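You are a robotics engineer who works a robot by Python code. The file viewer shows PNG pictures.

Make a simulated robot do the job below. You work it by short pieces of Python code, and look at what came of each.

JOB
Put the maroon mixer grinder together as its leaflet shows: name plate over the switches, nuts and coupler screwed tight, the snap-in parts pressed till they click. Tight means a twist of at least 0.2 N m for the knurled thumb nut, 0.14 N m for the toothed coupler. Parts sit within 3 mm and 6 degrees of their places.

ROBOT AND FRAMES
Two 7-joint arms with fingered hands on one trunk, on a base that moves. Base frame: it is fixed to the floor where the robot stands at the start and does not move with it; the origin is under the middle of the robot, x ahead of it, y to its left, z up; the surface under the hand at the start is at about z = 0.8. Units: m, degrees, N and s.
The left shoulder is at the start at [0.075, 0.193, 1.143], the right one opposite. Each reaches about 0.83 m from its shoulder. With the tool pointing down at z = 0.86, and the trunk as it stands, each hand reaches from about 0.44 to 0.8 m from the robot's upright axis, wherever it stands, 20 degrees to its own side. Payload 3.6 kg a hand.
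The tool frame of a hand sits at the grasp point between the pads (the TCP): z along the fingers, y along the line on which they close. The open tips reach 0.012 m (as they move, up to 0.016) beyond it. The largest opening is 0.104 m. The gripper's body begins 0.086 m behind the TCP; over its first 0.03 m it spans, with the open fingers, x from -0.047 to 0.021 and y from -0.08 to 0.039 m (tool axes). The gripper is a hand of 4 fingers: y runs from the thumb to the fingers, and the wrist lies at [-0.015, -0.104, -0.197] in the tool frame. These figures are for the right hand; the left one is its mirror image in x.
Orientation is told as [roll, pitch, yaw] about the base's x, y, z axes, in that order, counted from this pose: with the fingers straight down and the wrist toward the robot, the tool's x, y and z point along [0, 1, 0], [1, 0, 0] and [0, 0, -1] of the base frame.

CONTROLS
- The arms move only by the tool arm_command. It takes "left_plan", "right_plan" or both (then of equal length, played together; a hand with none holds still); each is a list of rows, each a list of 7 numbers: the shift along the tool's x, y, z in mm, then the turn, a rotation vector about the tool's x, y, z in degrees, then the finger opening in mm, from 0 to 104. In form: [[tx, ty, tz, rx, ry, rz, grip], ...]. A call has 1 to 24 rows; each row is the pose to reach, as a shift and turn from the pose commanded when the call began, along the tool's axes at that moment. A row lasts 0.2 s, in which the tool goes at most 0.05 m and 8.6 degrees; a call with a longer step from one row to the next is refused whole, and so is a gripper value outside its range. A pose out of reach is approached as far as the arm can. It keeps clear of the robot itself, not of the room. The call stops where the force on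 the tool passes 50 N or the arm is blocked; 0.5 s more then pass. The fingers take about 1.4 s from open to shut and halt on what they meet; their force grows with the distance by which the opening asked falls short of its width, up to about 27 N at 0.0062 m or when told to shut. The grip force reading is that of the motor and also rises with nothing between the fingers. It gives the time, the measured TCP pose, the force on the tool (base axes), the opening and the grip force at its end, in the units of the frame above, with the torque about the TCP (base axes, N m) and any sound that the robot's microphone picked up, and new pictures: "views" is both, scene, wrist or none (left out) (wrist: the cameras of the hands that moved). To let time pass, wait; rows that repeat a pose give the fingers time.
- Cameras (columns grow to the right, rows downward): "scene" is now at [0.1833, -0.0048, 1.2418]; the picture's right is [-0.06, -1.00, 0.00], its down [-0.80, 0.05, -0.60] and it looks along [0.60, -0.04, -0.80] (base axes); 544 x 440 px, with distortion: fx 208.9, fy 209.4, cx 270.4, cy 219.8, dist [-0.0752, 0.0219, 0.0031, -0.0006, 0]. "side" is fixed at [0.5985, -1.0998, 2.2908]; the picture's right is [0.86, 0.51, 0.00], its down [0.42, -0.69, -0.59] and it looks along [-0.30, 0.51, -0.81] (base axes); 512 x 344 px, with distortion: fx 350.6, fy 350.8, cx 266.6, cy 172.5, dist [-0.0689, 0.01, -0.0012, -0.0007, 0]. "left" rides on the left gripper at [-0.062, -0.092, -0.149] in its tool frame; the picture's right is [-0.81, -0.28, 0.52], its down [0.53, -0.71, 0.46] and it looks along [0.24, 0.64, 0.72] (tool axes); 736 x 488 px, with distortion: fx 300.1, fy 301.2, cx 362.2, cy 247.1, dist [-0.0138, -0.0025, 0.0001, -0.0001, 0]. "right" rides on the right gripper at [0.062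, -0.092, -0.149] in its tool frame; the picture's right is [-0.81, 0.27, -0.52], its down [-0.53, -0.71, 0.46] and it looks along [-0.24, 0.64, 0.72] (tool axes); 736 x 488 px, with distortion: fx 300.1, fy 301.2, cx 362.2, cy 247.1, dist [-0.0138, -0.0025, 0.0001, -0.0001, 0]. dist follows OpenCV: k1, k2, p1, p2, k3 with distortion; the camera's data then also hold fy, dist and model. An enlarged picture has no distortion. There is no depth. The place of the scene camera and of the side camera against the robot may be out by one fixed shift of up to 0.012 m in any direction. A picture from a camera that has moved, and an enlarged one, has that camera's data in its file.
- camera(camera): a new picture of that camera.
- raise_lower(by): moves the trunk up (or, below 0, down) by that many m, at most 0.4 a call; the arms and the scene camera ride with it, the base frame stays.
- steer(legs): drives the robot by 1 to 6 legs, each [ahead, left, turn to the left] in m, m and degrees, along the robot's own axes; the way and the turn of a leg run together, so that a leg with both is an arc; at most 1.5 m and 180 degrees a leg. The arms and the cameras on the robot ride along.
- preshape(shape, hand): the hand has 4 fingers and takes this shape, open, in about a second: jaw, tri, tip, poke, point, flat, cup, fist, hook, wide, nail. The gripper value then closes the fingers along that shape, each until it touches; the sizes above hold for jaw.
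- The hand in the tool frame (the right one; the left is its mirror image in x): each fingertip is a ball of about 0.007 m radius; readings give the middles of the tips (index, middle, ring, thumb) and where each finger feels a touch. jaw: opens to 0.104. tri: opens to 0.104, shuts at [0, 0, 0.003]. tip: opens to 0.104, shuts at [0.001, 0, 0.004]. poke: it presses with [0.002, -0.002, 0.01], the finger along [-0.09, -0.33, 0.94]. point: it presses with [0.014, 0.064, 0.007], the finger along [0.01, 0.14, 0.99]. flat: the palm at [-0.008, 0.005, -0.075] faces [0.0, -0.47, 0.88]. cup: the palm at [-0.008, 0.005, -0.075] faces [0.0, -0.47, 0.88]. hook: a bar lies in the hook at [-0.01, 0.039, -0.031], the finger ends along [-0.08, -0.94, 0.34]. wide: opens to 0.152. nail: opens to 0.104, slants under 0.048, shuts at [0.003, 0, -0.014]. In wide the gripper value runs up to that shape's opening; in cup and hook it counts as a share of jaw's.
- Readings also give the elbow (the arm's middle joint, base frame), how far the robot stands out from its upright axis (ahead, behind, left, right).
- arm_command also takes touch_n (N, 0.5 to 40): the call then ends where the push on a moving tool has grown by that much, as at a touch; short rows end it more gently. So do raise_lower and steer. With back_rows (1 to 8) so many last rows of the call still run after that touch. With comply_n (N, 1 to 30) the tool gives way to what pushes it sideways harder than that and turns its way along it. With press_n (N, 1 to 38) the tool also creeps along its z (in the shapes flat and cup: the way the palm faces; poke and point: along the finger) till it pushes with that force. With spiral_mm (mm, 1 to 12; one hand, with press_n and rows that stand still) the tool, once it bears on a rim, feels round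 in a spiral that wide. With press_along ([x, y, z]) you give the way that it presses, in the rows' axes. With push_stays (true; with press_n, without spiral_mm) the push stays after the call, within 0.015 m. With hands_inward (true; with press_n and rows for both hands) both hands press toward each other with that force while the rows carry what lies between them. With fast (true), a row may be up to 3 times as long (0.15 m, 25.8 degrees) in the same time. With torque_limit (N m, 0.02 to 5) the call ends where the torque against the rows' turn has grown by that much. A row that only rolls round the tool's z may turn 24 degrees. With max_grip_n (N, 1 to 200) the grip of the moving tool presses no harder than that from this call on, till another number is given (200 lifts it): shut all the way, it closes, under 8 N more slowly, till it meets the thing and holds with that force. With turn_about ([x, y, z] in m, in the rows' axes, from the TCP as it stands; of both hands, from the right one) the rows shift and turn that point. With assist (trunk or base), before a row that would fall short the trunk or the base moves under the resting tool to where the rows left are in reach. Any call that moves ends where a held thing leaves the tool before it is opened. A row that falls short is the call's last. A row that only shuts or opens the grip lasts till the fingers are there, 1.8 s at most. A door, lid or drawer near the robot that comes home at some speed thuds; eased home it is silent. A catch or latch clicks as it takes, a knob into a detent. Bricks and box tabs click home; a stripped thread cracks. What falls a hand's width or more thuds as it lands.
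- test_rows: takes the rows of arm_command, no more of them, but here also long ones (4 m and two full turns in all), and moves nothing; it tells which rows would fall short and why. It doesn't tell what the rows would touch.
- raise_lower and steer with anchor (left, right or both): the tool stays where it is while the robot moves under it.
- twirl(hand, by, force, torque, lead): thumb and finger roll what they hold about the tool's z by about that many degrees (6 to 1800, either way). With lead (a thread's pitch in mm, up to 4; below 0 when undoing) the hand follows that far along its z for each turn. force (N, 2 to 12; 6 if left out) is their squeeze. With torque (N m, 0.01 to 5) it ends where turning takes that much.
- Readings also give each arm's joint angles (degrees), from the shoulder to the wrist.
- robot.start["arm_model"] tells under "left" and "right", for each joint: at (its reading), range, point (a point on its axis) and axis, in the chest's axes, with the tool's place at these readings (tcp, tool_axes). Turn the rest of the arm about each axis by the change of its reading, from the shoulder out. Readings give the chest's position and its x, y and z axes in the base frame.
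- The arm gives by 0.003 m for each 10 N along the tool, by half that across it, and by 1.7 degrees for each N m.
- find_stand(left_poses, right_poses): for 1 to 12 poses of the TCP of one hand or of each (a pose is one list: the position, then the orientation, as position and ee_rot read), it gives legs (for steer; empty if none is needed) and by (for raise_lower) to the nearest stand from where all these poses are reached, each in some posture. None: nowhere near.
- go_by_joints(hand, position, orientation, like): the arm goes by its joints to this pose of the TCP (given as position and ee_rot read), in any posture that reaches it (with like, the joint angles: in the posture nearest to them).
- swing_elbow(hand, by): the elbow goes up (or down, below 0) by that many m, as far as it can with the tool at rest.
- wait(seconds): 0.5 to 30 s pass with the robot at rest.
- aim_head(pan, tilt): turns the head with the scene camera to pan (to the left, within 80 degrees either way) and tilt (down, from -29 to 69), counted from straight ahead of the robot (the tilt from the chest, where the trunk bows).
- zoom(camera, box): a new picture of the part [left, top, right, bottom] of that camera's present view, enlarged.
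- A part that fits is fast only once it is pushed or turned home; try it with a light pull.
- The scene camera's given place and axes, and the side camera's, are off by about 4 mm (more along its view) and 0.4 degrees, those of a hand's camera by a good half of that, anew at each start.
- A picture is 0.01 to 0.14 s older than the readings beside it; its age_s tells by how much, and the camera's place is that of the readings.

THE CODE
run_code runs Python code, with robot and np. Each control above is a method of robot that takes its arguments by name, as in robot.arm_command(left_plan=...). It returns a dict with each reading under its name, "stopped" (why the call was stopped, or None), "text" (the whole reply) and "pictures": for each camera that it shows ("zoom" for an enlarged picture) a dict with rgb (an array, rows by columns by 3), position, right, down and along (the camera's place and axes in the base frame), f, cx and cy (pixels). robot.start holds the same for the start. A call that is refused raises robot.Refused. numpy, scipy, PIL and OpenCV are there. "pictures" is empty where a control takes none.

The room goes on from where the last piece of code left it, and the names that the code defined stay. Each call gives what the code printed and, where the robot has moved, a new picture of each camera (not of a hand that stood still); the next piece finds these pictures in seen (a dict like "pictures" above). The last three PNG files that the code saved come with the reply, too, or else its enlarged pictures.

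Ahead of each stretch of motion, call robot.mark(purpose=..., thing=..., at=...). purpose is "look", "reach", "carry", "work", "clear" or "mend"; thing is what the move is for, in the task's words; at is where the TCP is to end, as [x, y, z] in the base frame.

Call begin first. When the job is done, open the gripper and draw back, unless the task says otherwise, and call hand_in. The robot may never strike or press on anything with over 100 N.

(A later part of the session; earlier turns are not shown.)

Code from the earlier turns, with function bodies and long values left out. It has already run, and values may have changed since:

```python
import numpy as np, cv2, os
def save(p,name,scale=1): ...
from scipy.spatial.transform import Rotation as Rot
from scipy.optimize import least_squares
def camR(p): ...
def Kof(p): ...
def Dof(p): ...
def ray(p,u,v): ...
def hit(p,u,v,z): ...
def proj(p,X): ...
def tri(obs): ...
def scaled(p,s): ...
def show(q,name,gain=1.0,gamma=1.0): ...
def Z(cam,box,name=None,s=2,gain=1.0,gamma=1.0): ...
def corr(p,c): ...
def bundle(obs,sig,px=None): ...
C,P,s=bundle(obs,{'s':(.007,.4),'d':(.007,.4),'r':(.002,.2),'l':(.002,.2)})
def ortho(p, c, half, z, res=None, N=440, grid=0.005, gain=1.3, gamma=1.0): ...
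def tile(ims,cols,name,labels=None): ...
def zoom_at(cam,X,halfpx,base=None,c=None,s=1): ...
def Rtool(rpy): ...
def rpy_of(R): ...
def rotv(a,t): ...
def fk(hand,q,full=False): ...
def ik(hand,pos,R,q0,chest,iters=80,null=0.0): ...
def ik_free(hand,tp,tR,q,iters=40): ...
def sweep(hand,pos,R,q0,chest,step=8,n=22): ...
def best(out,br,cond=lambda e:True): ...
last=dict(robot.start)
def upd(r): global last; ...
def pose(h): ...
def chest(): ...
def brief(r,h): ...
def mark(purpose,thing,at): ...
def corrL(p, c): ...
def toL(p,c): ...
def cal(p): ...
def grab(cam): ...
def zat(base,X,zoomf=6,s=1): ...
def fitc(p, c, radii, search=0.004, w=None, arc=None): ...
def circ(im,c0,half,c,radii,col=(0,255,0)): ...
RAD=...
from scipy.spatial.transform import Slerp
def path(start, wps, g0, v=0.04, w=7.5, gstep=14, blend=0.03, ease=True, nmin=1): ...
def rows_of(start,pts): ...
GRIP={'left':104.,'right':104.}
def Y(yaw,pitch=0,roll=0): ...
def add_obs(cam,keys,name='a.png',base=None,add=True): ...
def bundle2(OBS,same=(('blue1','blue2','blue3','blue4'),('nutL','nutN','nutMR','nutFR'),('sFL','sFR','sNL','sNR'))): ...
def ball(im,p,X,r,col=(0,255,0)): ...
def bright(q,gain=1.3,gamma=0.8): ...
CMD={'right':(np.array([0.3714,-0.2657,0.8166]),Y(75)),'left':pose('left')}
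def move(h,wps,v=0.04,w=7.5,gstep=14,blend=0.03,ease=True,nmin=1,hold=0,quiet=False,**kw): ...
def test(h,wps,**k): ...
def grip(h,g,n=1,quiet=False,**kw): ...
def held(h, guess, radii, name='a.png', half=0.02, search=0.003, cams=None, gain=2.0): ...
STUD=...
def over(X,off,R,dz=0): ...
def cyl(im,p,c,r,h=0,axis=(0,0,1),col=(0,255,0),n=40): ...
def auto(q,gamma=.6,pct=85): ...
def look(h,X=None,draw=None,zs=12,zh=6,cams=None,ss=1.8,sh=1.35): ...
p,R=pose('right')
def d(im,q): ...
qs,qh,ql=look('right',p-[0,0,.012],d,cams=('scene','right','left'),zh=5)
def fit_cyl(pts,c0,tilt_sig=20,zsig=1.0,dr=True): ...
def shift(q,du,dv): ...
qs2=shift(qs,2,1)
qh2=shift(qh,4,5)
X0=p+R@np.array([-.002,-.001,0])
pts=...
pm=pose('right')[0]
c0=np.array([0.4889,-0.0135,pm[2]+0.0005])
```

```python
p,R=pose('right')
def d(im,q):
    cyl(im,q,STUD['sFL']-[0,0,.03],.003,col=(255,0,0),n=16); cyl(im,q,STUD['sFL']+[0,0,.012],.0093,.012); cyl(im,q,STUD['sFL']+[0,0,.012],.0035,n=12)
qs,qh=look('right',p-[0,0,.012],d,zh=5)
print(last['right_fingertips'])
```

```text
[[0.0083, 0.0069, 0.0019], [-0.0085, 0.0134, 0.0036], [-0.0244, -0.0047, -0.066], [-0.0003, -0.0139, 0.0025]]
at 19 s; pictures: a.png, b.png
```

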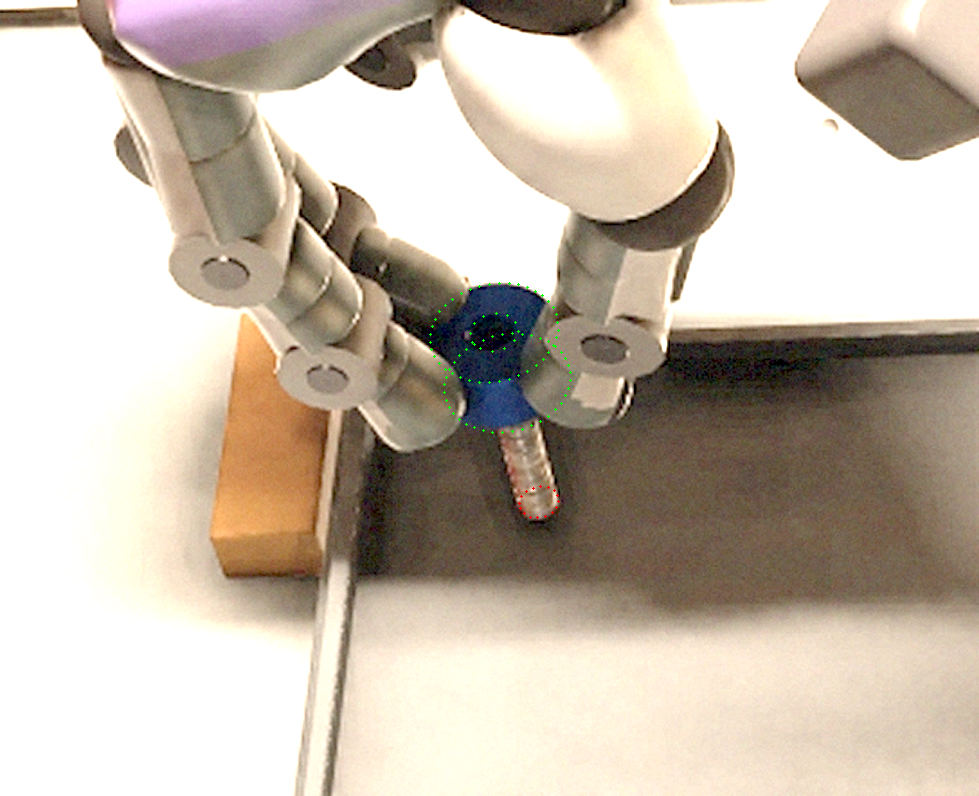

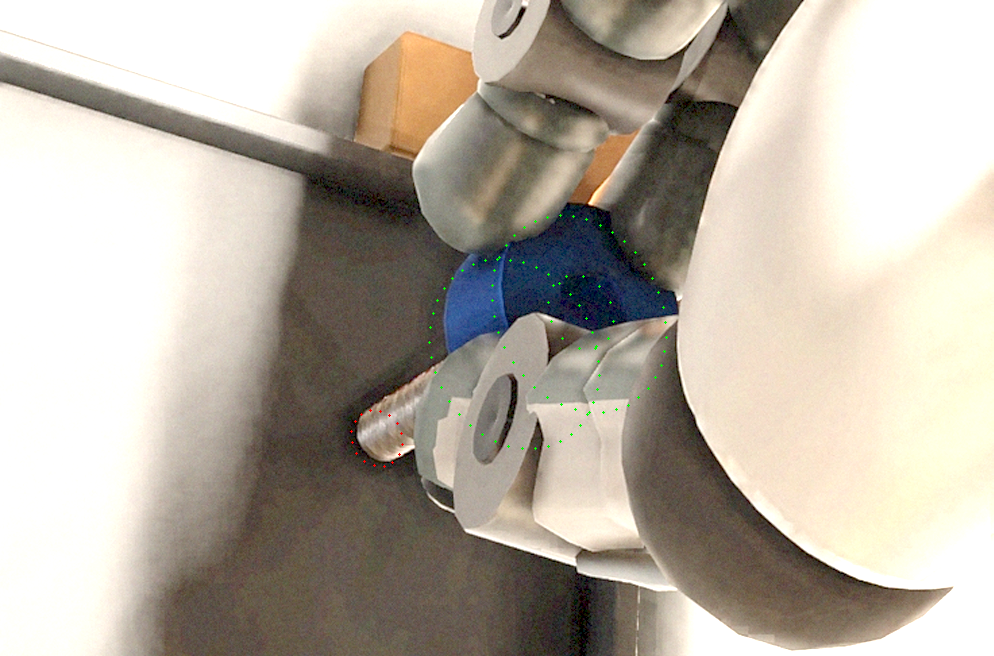

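```python
c0=CMD['right'][0]+[-.0006,-.0001,0]
r=move('right',[(c0-[0,0,.001],Y(75),0),([c0[0],c0[1],0.826],Y(75),0)],v=0.004,blend=.001,touch_n=4)
```

```text
t=20.4 stop=stopped in row 3 (right hand): the force on the tool changed by as much as was asked; the commanded pose now lies on the row's line, as far along as the tool got pos=[0.4896, -0.0134, 0.8564] rot=[-0.2, -0.1, 75.0] F=[0.2, -0.1, 0.3] T=[-0.03, -0.01, -0.03] w=0.0101 g=12.0
   q=[69.6, 1.0, -56.1, 53.6, 64.0, -58.7, -40.6] elbow=[0.2483, -0.2924, 1.0804]
   > right_touch: [[0.0041, 0.0055, 0.0038], [-0.0063, 0.0093, 0.0042], -, [-0.0009, -0.0084, 0.0023]]
   > right joints allow a turn about the tool's z of: [120.0, -20.0]
   > stopped in row 3 (right hand): the force on the tool changed by as much as was asked; the commanded pose now lies on the row's line, as far along as the tool got
at 20 s; pictures: scene, side
```

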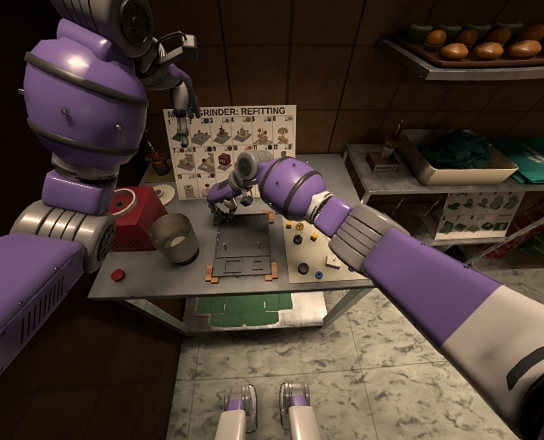

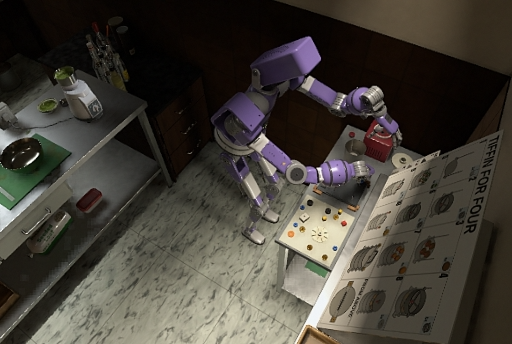

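```python
def spiral(h,n=5,mm=3,rows=2,**kw):
    r=upd(robot.arm_command(**{h+'_plan':[[0,0,0,0,0,0,GRIP[h]]]*rows},press_n=n,spiral_mm=mm,**kw)); CMD[h]=pose(h); brief(r,h); return r
mark('work','blue spacer',[.489,-.0135,.828])
r=spiral('right',4,3)
print(r['right_fingertips'])
p,R=pose('right')
qs,qh=look('right',p-[0,0,.005],None,zh=5)
```

```text
t=41.5 stop=None pos=[0.4895, -0.0137, 0.8265] rot=[-0.2, -0.2, 75.0] F=[-2.3, 2.3, 1.7] T=[0.0, 0.05, 0.01] w=0.0097 g=12.1
   q=[68.1, -1.7, -54.4, 46.5, 64.0, -55.8, -46.6] elbow=[0.2413, -0.2771, 1.0741]
   > right_touch: [[0.0042, 0.0071, 0.0071], [-0.0083, 0.0089, 0.003], -, [-0.0023, -0.0089, 0.0031]]
   > right joints allow a turn about the tool's z of: [110.0, -10.0]
   > the right tool went since the first touch: [0.0008, 0.0003, 0.0]
[[0.0086, 0.0071, 0.0039], [-0.0089, 0.0131, 0.0033], [-0.0244, -0.0047, -0.066], [-0.0007, -0.0126, 0.0026]]
at 41 s; pictures: scene, right, side, a.png, b.png
```

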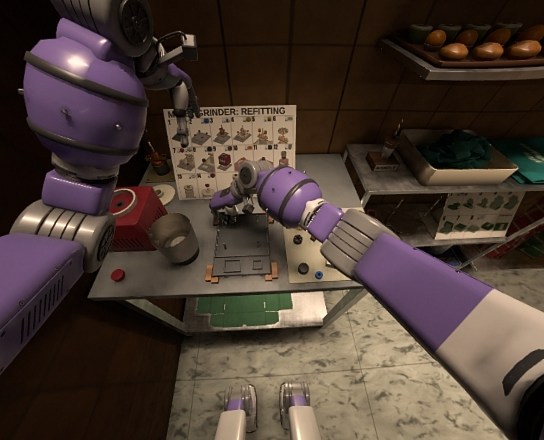

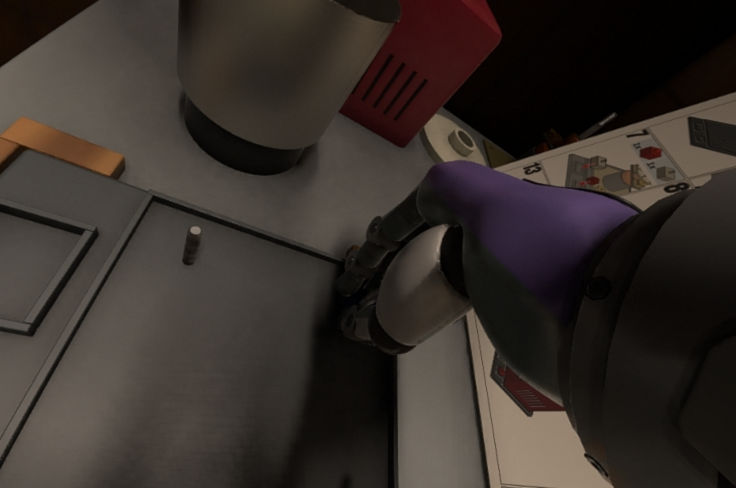

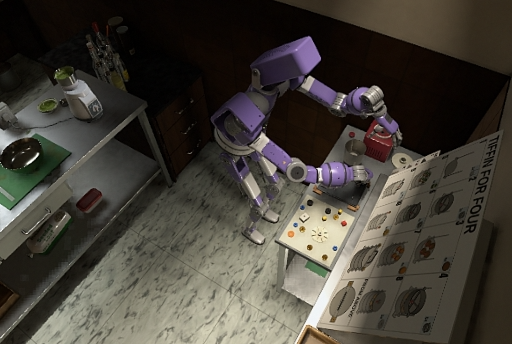

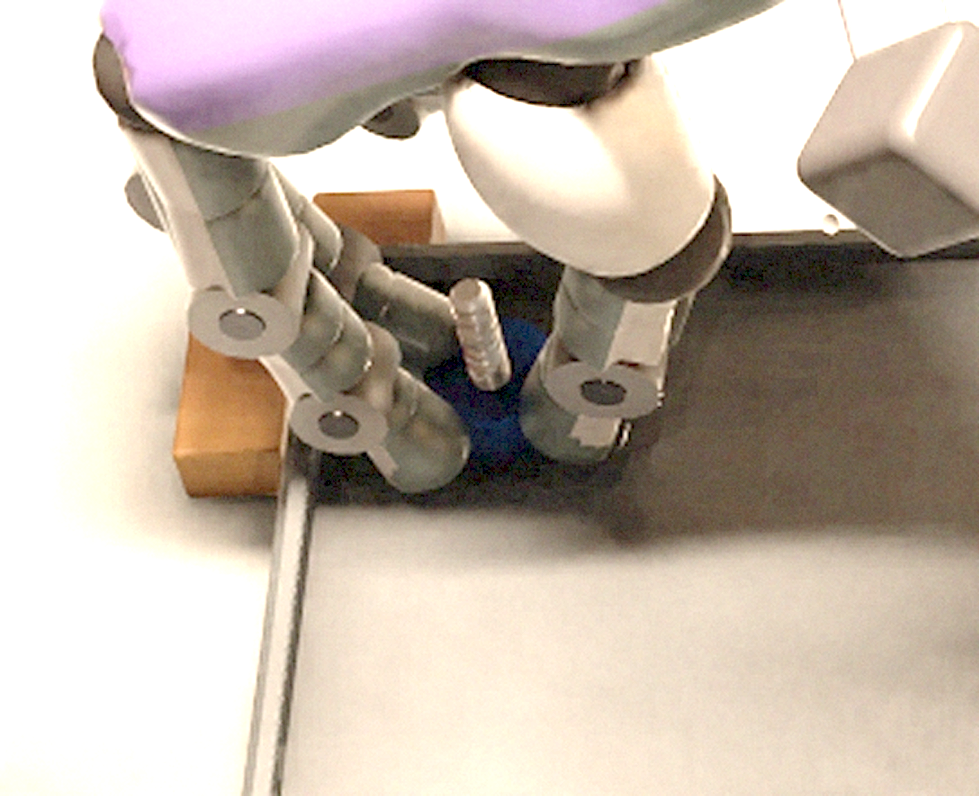

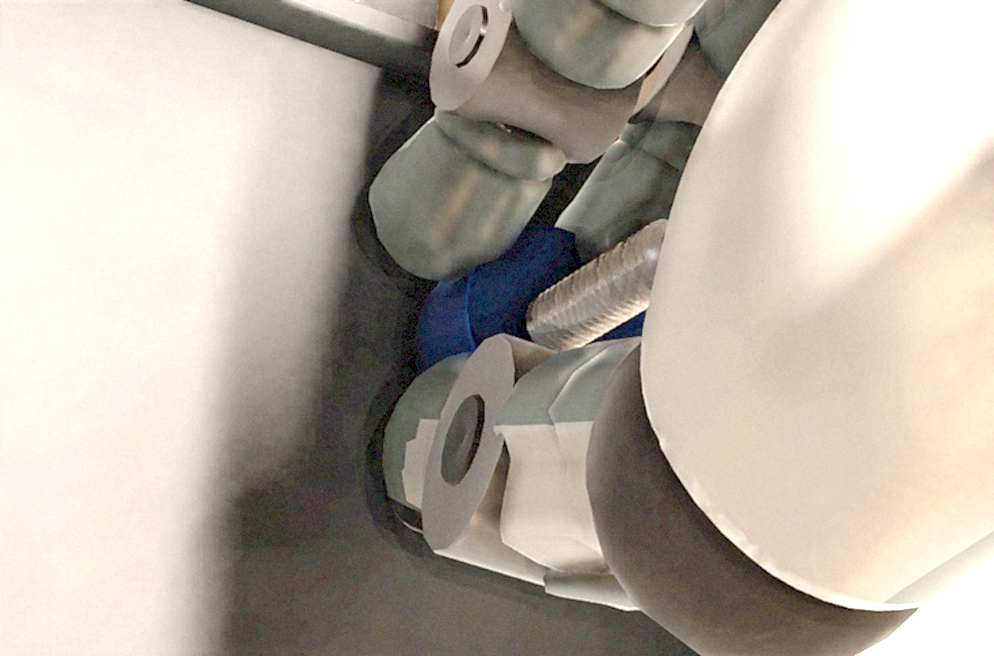

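```python
def leave(h,g,thing,dz=0.0):
    mark('clear',thing,CMD[h][0]+[0,0,.04])
    return grip(h,g,quiet=True)
def fetch(h,thing,xy,z,R,g,zsafe=0.885,vend=0.012,pre=0.012,quiet=False,**kw):
    c,Rc=CMD[h]; t=np.array([xy[0],xy[1],z]); mark('reach',thing,t)
    wps=[([c[0],c[1],max(zsafe,c[2])],Rc,GRIP[h]),([t[0],t[1],zsafe],R,g),(t+[0,0,pre],R,g),(t,R,g)]
    return flow(h,wps,slow=[1,1,.6,vend/.04],quiet=quiet,**kw)
def path(start,wps,g0,v=0.04,w=7.5,gstep=14,blend=0.03,ease=True,nmin=1,slow=None):
    K=[(np.array(start[0],float),start[1],g0)]+[(np.array(p,float),R,g) for p,R,g in wps]
    slow=slow or [1]*len(wps)
    L=[max(np.linalg.norm(b[0]-a[0])/(v*s),np.degrees(Rot.from_matrix(b[1]@a[1].T).magnitude())/w,abs(b[2]-a[2])/gstep,1e-6) for a,b,s in zip(K,K[1:],slow)]
    S=np.concatenate([[0],np.cumsum(L)]); sl=Slerp(S,Rot.from_matrix([k[1] for k in K]))
    PP=np.array([k[0] for k in K]); G=np.array([k[2] for k in K],float)
    def lin(s): return np.array([np.interp(s,S,PP[:,i]) for i in range(3)])
    def at(s):
        for i in range(1,len(K)-1):
            da=np.linalg.norm(PP[i]-PP[i-1]); db=np.linalg.norm(PP[i+1]-PP[i])
            ha=L[i-1]*min(.5,blend/max(da,1e-9)); hb=L[i]*min(.5,blend/max(db,1e-9))
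            if S[i]-ha<s<S[i]+hb:
                t=(s-S[i]+ha)/(2*ha) if s<S[i] else .5+(s-S[i])/(2*hb)
                return (1-t)**2*lin(S[i]-ha)+2*t*(1-t)*PP[i]+t*t*lin(S[i]+hb)
        return lin(s)
    tot=S[-1]
    n=max(nmin,int(np.ceil(tot+(1.6 if ease and tot>1 else 0))))
    wt=np.ones(n)
    if ease and n>=3:
        wt[0]=.55; wt[-1]=.35
        if n>=5: wt[-2]=.75
    ss=np.cumsum(wt)/wt.sum()*tot; ss[-1]=tot
    return [(at(s),sl(min(s,tot)).as_matrix(),float(np.interp(s,S,G))) for s in ss]
def move(h,wps,v=0.04,w=7.5,gstep=14,blend=0.02,ease=True,nmin=1,hold=0,quiet=False,slow=None,check=True,**kw):
    s=CMD[h]; pts=path(s,wps,GRIP[h],v,w,gstep,blend,ease,nmin,slow); pts+= [pts[-1]]*hold
    if check:
        tp=pts if len(pts)<=24 else [pts[i] for i in np.round(np.linspace(0,len(pts)-1,24)).astype(int)]
        t=robot.test_rows(**{h+'_plan':rows_of(s,tp)})['text']
        if 'would fall short' in t: raise RuntimeError(t)
    while pts:
        n=len(pts) if len(pts)<=24 else (len(pts)+1)//2 if len(pts)<=48 else 24
        r=upd(robot.arm_command(**{h+'_plan':rows_of(s,pts[:n])},**kw)); GRIP[h]=pts[n-1][2]
        s=pts[n-1][:2]; pts=pts[n:]; CMD[h]=s
        if r['stopped'] or 'press_n' in kw or 'comply_n' in kw or 'short' in r['text']: CMD[h]=pose(h); break
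    if not quiet: brief(r,h); print('   meas-cmd',np.round((pose(h)[0]-CMD[h][0])*1000,1))
    return r
flow=move
leave('right',26,'blue spacer')
r=fetch('right','blue spacer',P['blue3'][:2]+(Y(110)@[.001,0,0])[:2],0.8167,Y(110),31,vend=.006)
print(r['right_fingertips'])
p,R=pose('right')
qs,qh=look('right',p,None,zh=5,zs=8)
```

```text
t=46.5 stop=None pos=[0.3006, -0.2808, 0.8184] rot=[0.1, 0.1, 109.9] F=[0.3, -1.1, 1.9] T=[0.05, -0.01, 0.0] w=0.0298 g=0.1
   q=[43.9, 47.1, -47.9, 97.6, 87.0, -74.8, -80.0] elbow=[0.1104, -0.5238, 1.0656]
   > right_touch: [[0.0058, 0.0245, 0.0118], -, -, -]
   > right joints allow a turn about the tool's z of: [170.0, -160.0]
   meas-cmd [ 0.3 -1.9  1.7]
[[0.0093, 0.022, 0.0039], [-0.0093, 0.0229, 0.0047], [-0.0245, -0.0065, -0.0561], [-0.0001, -0.0231, 0.0028]]
at 46 s; pictures: scene, right, side, a.png, b.png
```

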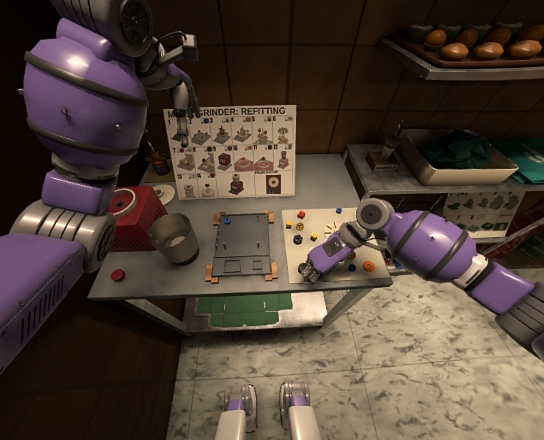

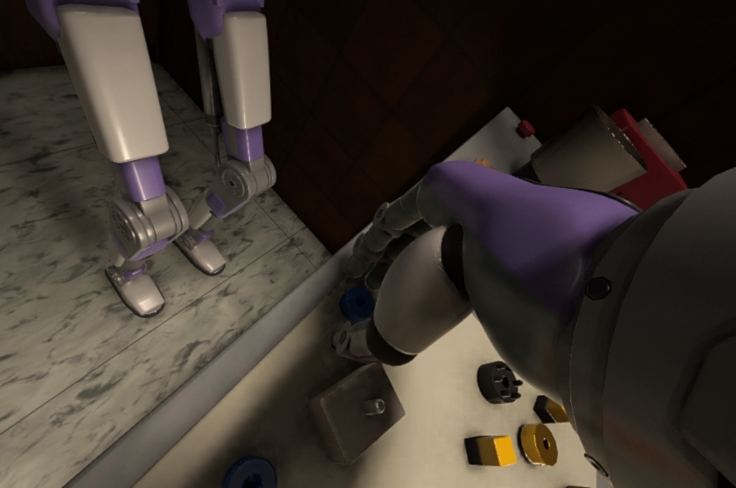

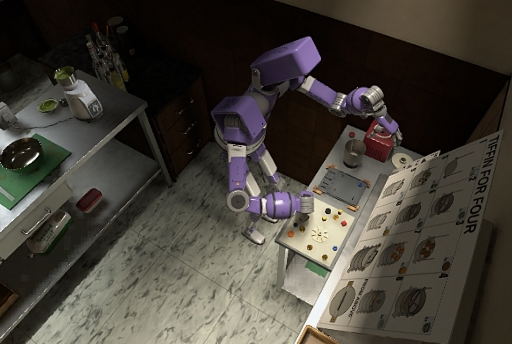

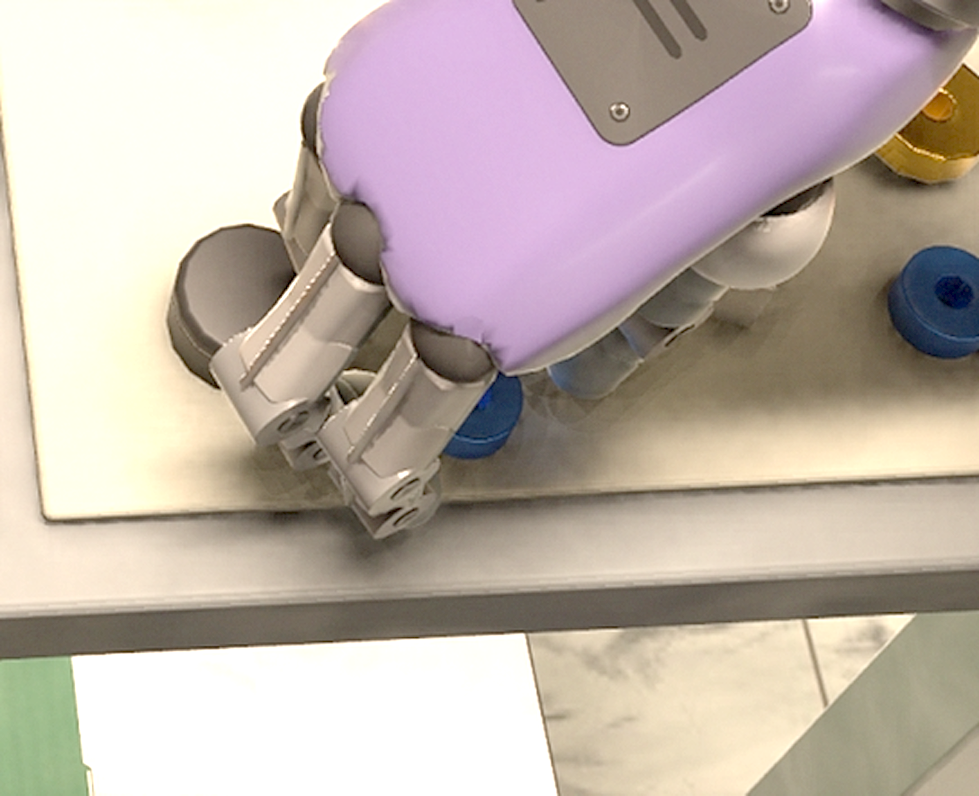

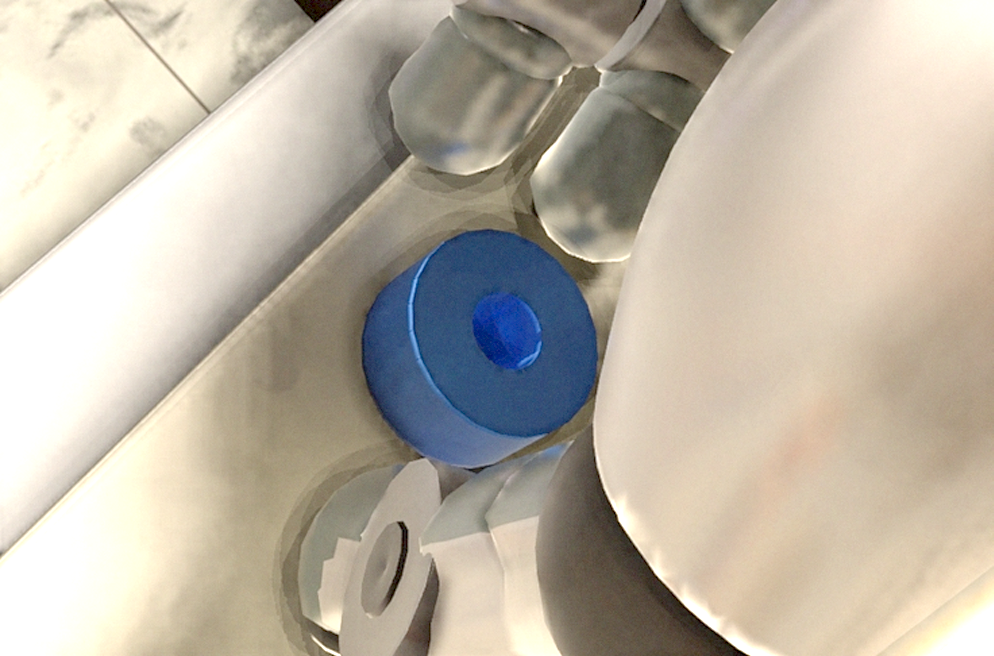

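```python
for k in ('blue1','blue2','blue3','blue4'): RAD[k]=[.0097,.0035]
o=add_obs('right',['blue3','coup','nutL'],name='c.png')
p,R=pose('right'); print(R.T@(o['blue3']-p))
r=grip('right',0,max_grip_n=8)
qs,qh=look('right',p,None,zh=5,zs=8)
```

```text
right blue3 [ 0.5 -0.1  0. ]
right coup [1.  0.2 0. ]
right nutL [ 1.  -0.2  0. ]
[-0.0018  0.0016  0.0019]
t=47.8 stop=None pos=[0.3005, -0.2806, 0.8182] rot=[0.1, 0.2, 109.9] F=[0.0, 0.4, 2.4] T=[0.02, -0.01, 0.02] w=0.0114 g=8.3
   q=[43.9, 47.1, -47.9, 97.7, 86.9, -74.7, -79.9] elbow=[0.1104, -0.5238, 1.0656]
   > right_touch: [[0.0048, 0.0054, 0.0066], [-0.0083, 0.0063, 0.0043], -, [-0.0002, -0.0119, 0.0037]]
   > right joints allow a turn about the tool's z of: [170.0, -160.0]
   tips [[0.0084, 0.0093, 0.0041], [-0.0077, 0.0114, 0.004], [-0.0255, -0.0067, -0.0556], [0.0, -0.0159, 0.0028]]
at 48 s; pictures: scene, right, side, c.png, a.png, b.png
```

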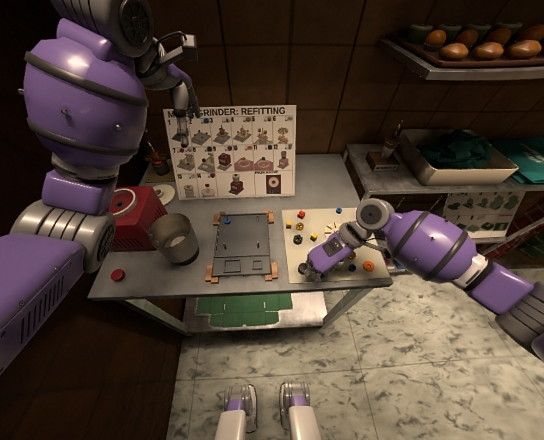

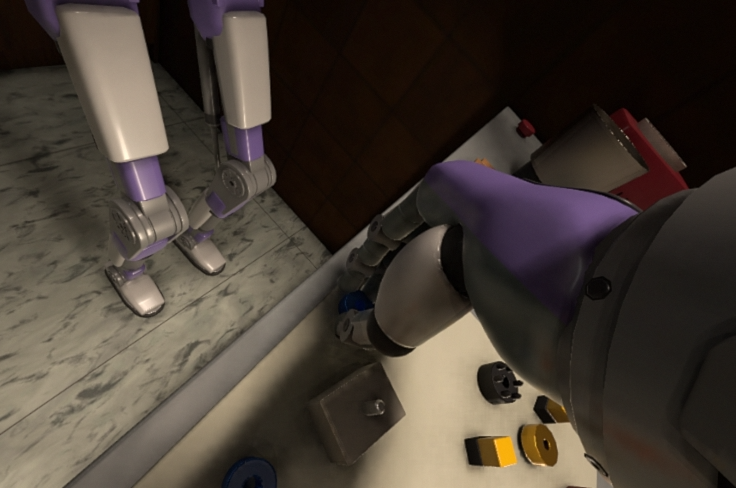

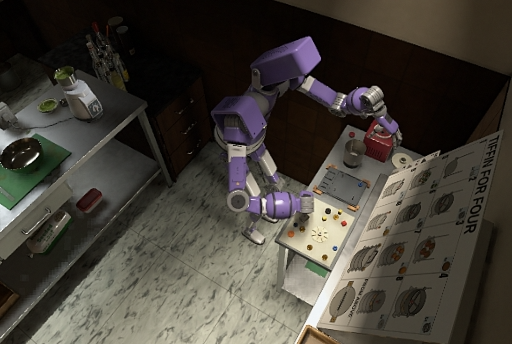

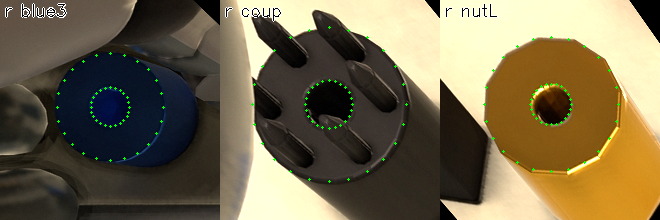

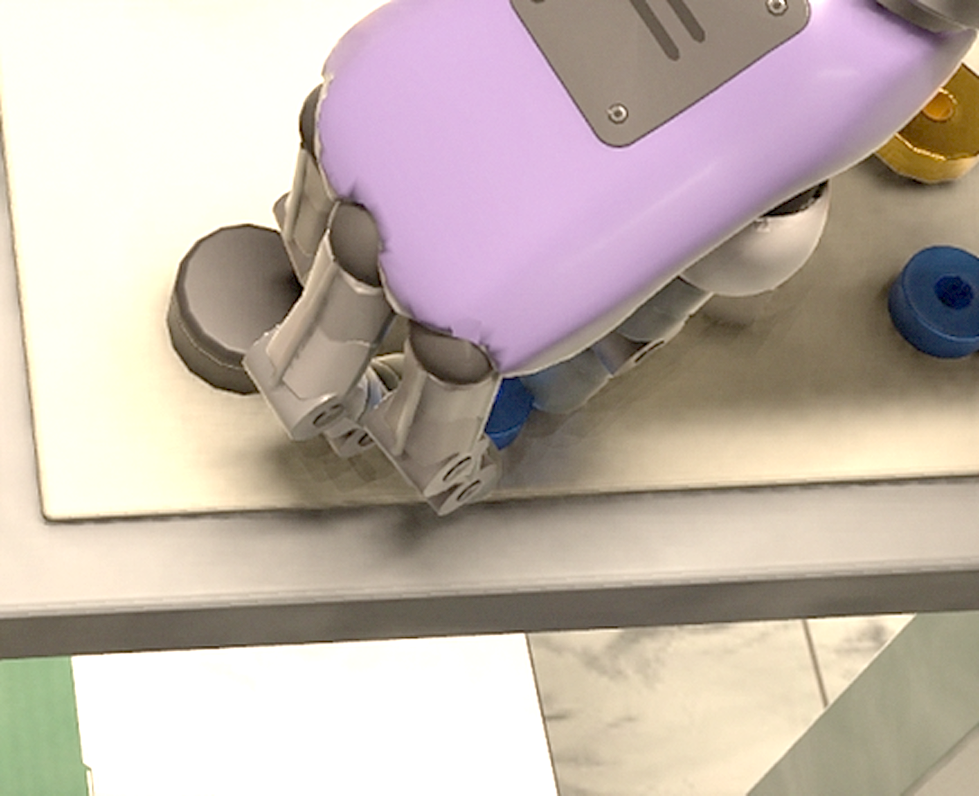

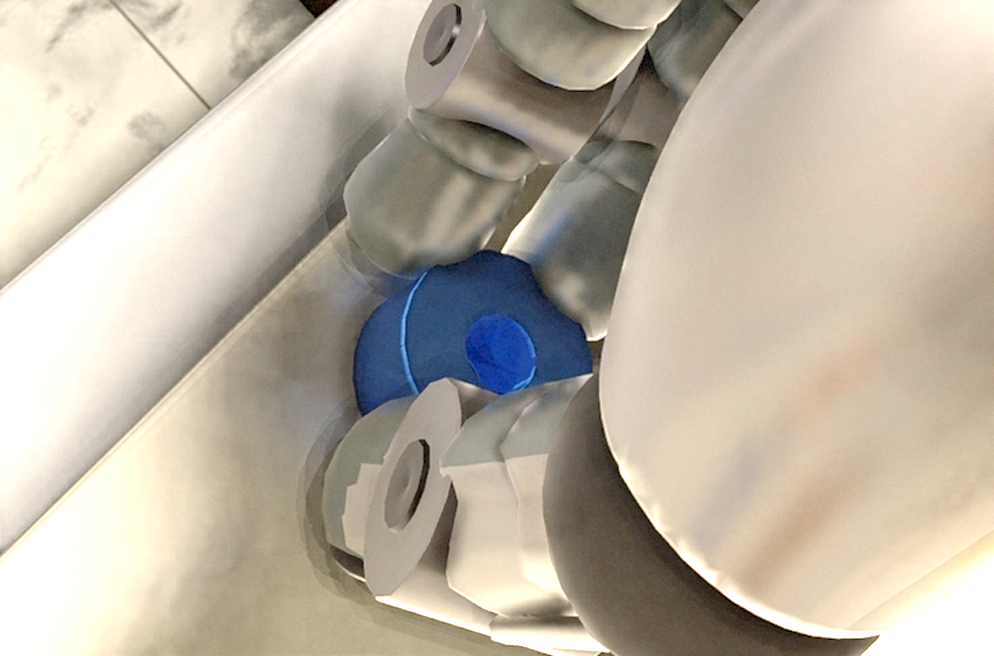

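```python
def tool_pt(h,q,u,v,ztool):
    p,R=pose(h); d=R.T@ray(q,u,v); o=R.T@(q['position']-p); return o+d*(ztool-o[2])/d[2]
off=tool_pt('right',qh,501,353,.0017); print(off)
def carry(h,thing,t,R,zsafe=0.885,pre=0.010,vend=.005,lift=0.008,g=None,**kw):
    c,Rc=CMD[h]; t=np.array(t,float); mark('carry',thing,t); g=GRIP[h] if g is None else g
    wps=[(c+[0,0,lift],Rc,g),([c[0],c[1],max(zsafe,c[2]+lift+.001)],Rc,g),([t[0],t[1],max(zsafe,t[2]+pre+.001)],R,g),(t+[0,0,pre],R,g),(t,R,g)]
    return move(h,wps,slow=[.25,.8,1,.5,vend/.04],**kw)
t=over(STUD['sNL'],off,Y(75),0.012+0.003)
r=carry('right','blue spacer',t,Y(75),hold=1)
def aim_draw(target,h,r1,r2,foot=.03):
    def d(im,q):
        cyl(im,q,target-[0,0,foot],.003,col=(255,0,0),n=16); cyl(im,q,[*target[:2],h[0]],r1,h[1]); cyl(im,q,[*target[:2],h[0]],r2,n=12)
    return d
p,R=pose('right'); X=p+R@off; print((X-STUD['sNL'])*1000)
qs,qh=look('right',p-[0,0,.012],aim_draw(STUD['sNL'],(X[2],.012),.0096,.0035),zh=5)
```

```text
[-0.002  -0.0011  0.0017]
t=51.1 stop=None pos=[0.3926, -0.0148, 0.8602] rot=[-0.2, 0.2, 75.0] F=[-0.4, 0.4, -0.4] T=[-0.03, -0.01, 0.02] w=0.01 g=8.0
   q=[56.6, 10.1, -56.2, 85.9, 50.5, -65.8, -22.1] elbow=[0.1989, -0.3425, 1.0268]
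   > right_touch: [[0.0049, 0.0049, 0.0029], [-0.0063, 0.0082, 0.0043], -, [-0.0008, -0.0087, 0.0031]]
   > right joints allow a turn about the tool's z of: [110.0, -80.0]
   meas-cmd [ 1.5 -0.7 -2.1]
[ 1.5389 -0.7343 12.9106]
at 51 s; pictures: scene, right, side, a.png, b.png
```

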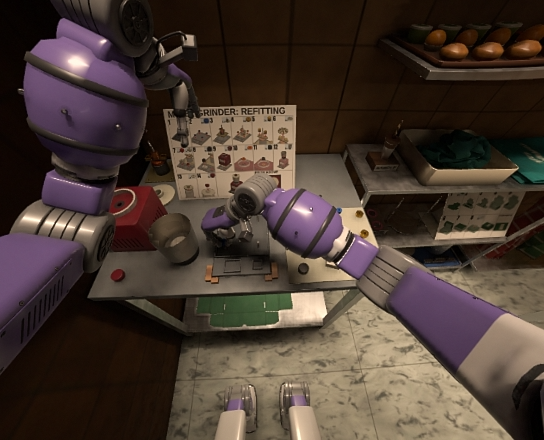

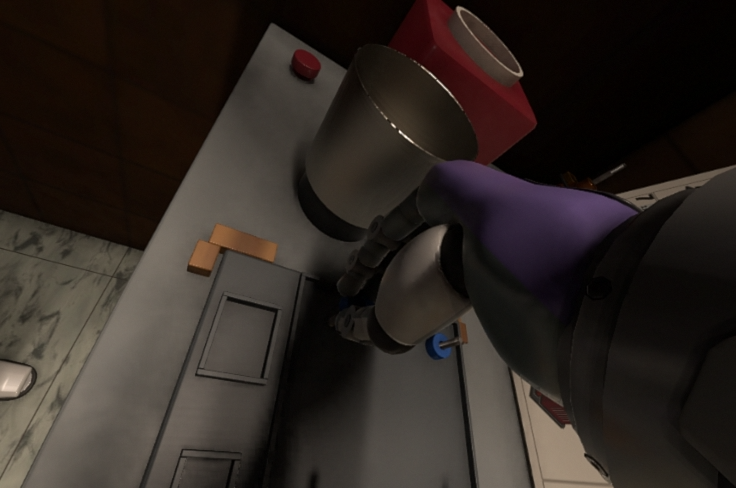

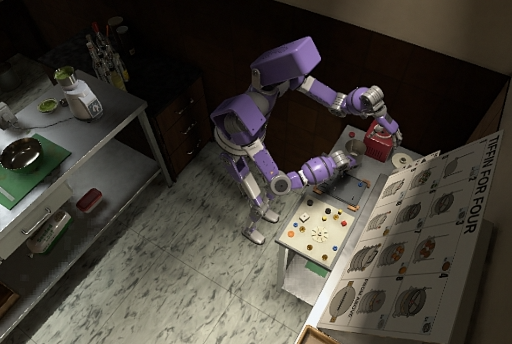

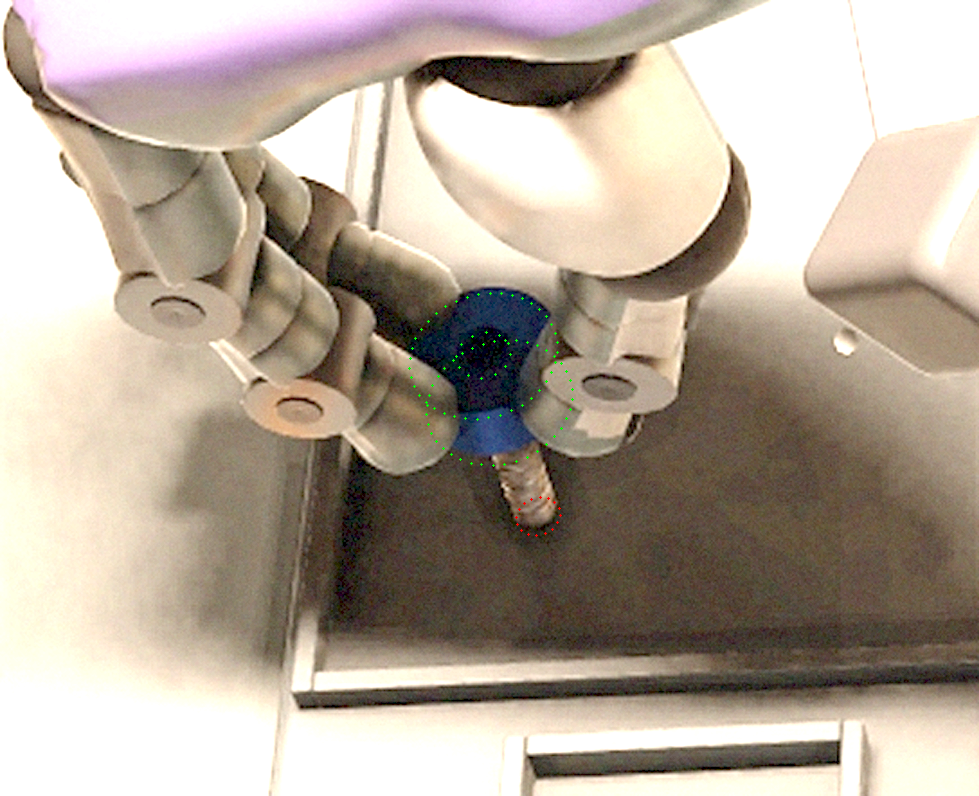

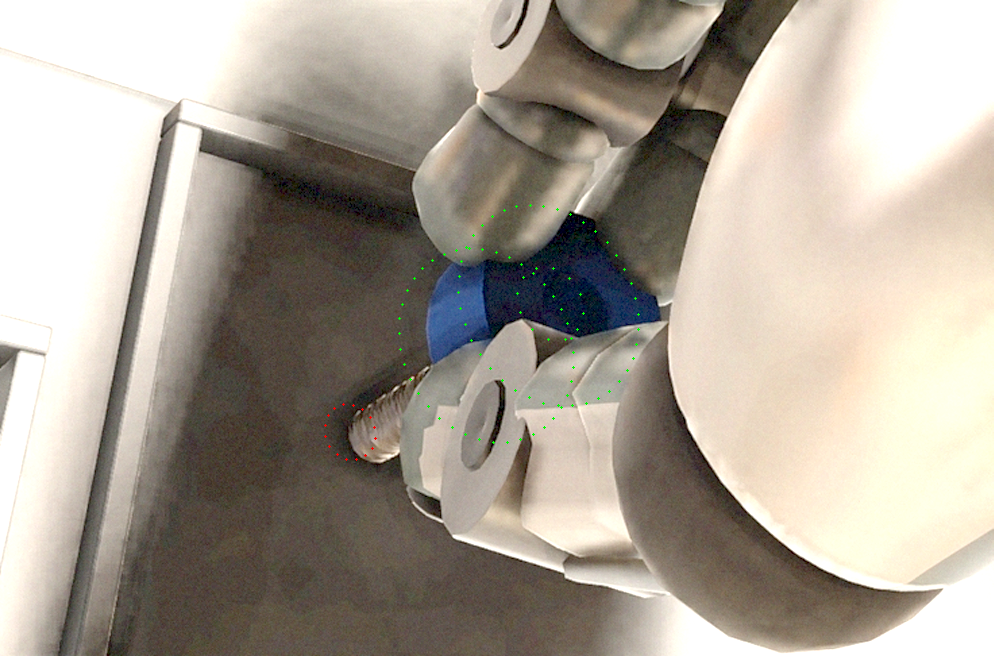

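```python
def down(h,dxy,z,v=0.004,touch=6,thing=None,purpose='carry',**kw):
    c,Rc=CMD[h]; c0=c+[dxy[0],dxy[1],0]
    if thing: mark(purpose,thing,[c0[0],c0[1],z])
    wps=[([c0[0],c0[1],z],Rc,GRIP[h])]
    if np.hypot(*dxy)>1e-5: wps=[(c0-[0,0,.001],Rc,GRIP[h])]+wps
    return move(h,wps,v=v,blend=.001,touch_n=touch,**kw)
r=down('right',[0,.0004],0.8275,thing='blue spacer')
```

```text
t=53.8 stop=None pos=[0.3916, -0.0135, 0.8263] rot=[-0.2, 0.2, 75.0] F=[-0.1, 1.4, 1.6] T=[0.0, 0.01, 0.01] w=0.0102 g=8.0
   q=[54.7, 9.3, -57.0, 80.8, 50.2, -61.3, -25.7] elbow=[0.1921, -0.3405, 1.0247]
   > right_touch: [[0.0053, 0.0044, 0.003], [-0.0072, 0.0078, 0.0047], -, [-0.0017, -0.0097, 0.0034]]
   > right joints allow a turn about the tool's z of: [110.0, -70.0]
   meas-cmd [ 0.5  0.2 -1.2]
at 54 s; pictures: scene, right, side
```

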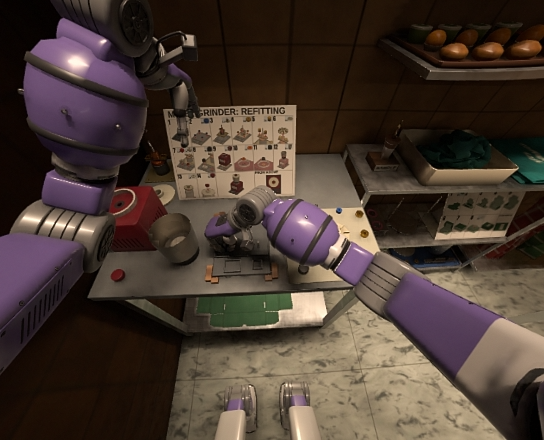

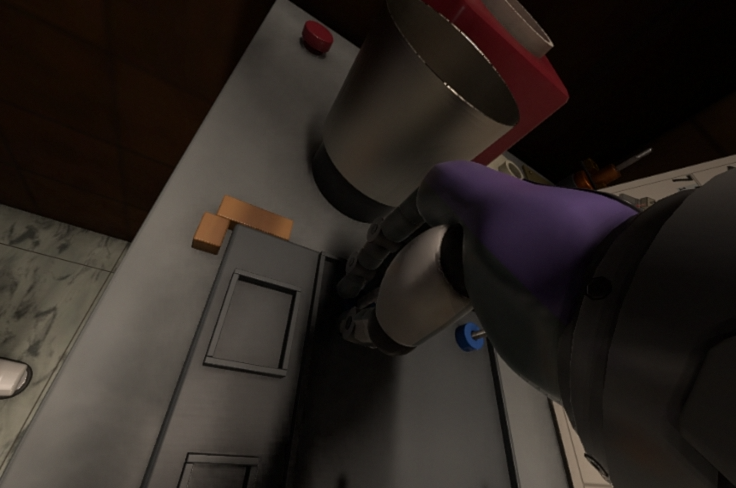

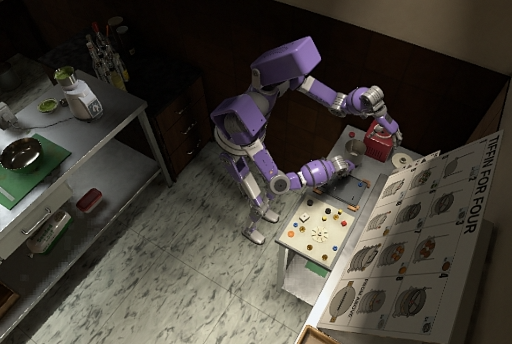

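```python
leave('right',26,'blue spacer')
r=fetch('right','blue spacer',P['blue4'][:2]+[.0005,0]+(Y(116)@[.001,0,0])[:2],0.8170,Y(116),31,vend=.006)
p,R=pose('right')
o=add_obs('right',['blue4'],name=None); print(R.T@(o['blue4']-p))
qs,qh=look('right',p,None,zh=4,zs=8,ss=1.2,sh=1)
```

```text
t=56.1 stop=stopped in row 2 (right hand): the held thing left the tool; the commanded pose is now the measured one pos=[0.3907, -0.0151, 0.8284] rot=[-0.2, 0.2, 75.0] F=[-0.7, -0.1, 0.6] T=[-0.04, 0.01, 0.03] w=0.0243 g=0.0
   q=[54.7, 9.5, -56.9, 81.3, 50.2, -61.6, -25.5] elbow=[0.1917, -0.3392, 1.0224]
   > right_touch: [[0.0132, 0.025, 0.0087], -, -, -]
   > right joints allow a turn about the tool's z of: [110.0, -70.0]
   > stopped in row 2 (right hand): the held thing left the tool; the commanded pose is now the measured one
   meas-cmd [0. 0. 0.]
Traceback (most recent call last):
  File "code38", line 5, in <module>
    o=add_obs('right',['blue4'],name=None); print(R.T@(o['blue4']-p))
                                                       ~^^^^^^^^^
KeyError: 'blue4'
at 56 s; pictures: scene, right, side
```

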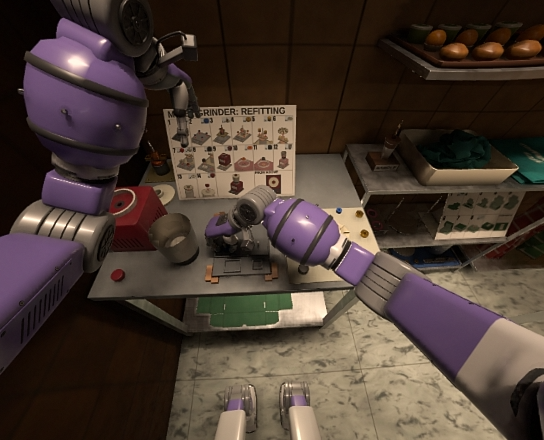

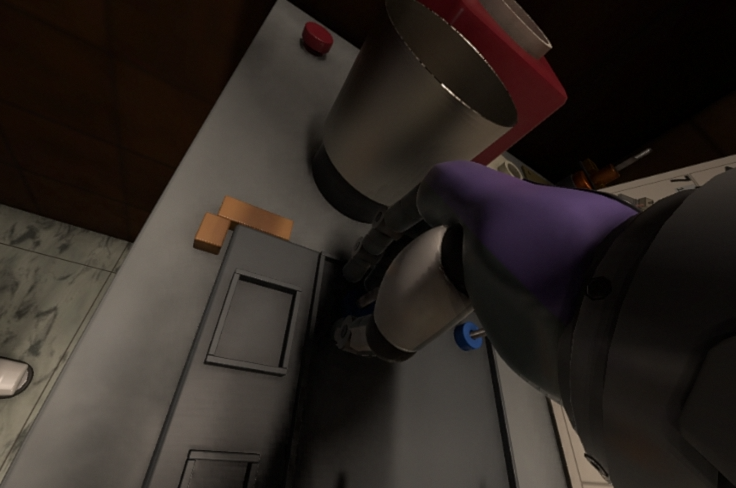

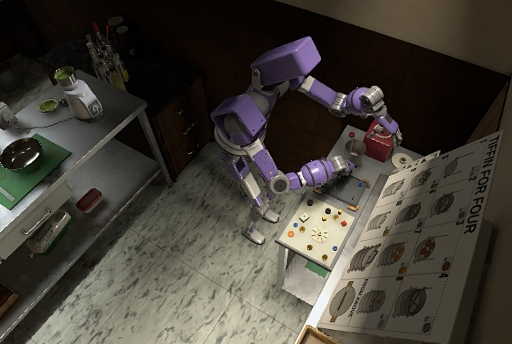

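```python
GRIP['right']=25
r=fetch('right','blue spacer',P['blue4'][:2]+[.0005,0]+(Y(116)@[.001,0,0])[:2],0.8170,Y(116),31,vend=.006)
if not r['stopped']:
    p,R=pose('right')
    o=add_obs('right',['blue4'],name=None); print(R.T@(o['blue4']-p))
    qs,qh=look('right',p,None,zh=4,zs=8,ss=1.2,sh=1)
    Z('scene',[200,205,300,285],'c.png',1.5,1.4)
```

```text
t=59.8 stop=None pos=[0.3178, -0.3768, 0.8164] rot=[0.0, 0.0, 115.9] F=[-1.0, -0.4, 7.4] T=[0.03, 0.07, 0.0] w=0.0305 g=0.0
   q=[45.0, 50.9, -42.3, 84.2, 93.3, -84.9, -100.6] elbow=[0.1068, -0.5399, 1.0821]
   > right_touch: [[0.0113, 0.0237, 0.0124], -, -, [0.0035, -0.026, 0.0123]]
   > right joints allow a turn about the tool's z of: [250.0, -110.0]
   meas-cmd [ 0.9  1.9 -0.6]
right blue4 [-1.   1.8  0. ]
[ 0.0012  0.001  -0.    ]
at 60 s; pictures: scene, right, side, a.png, b.png, c.png
```

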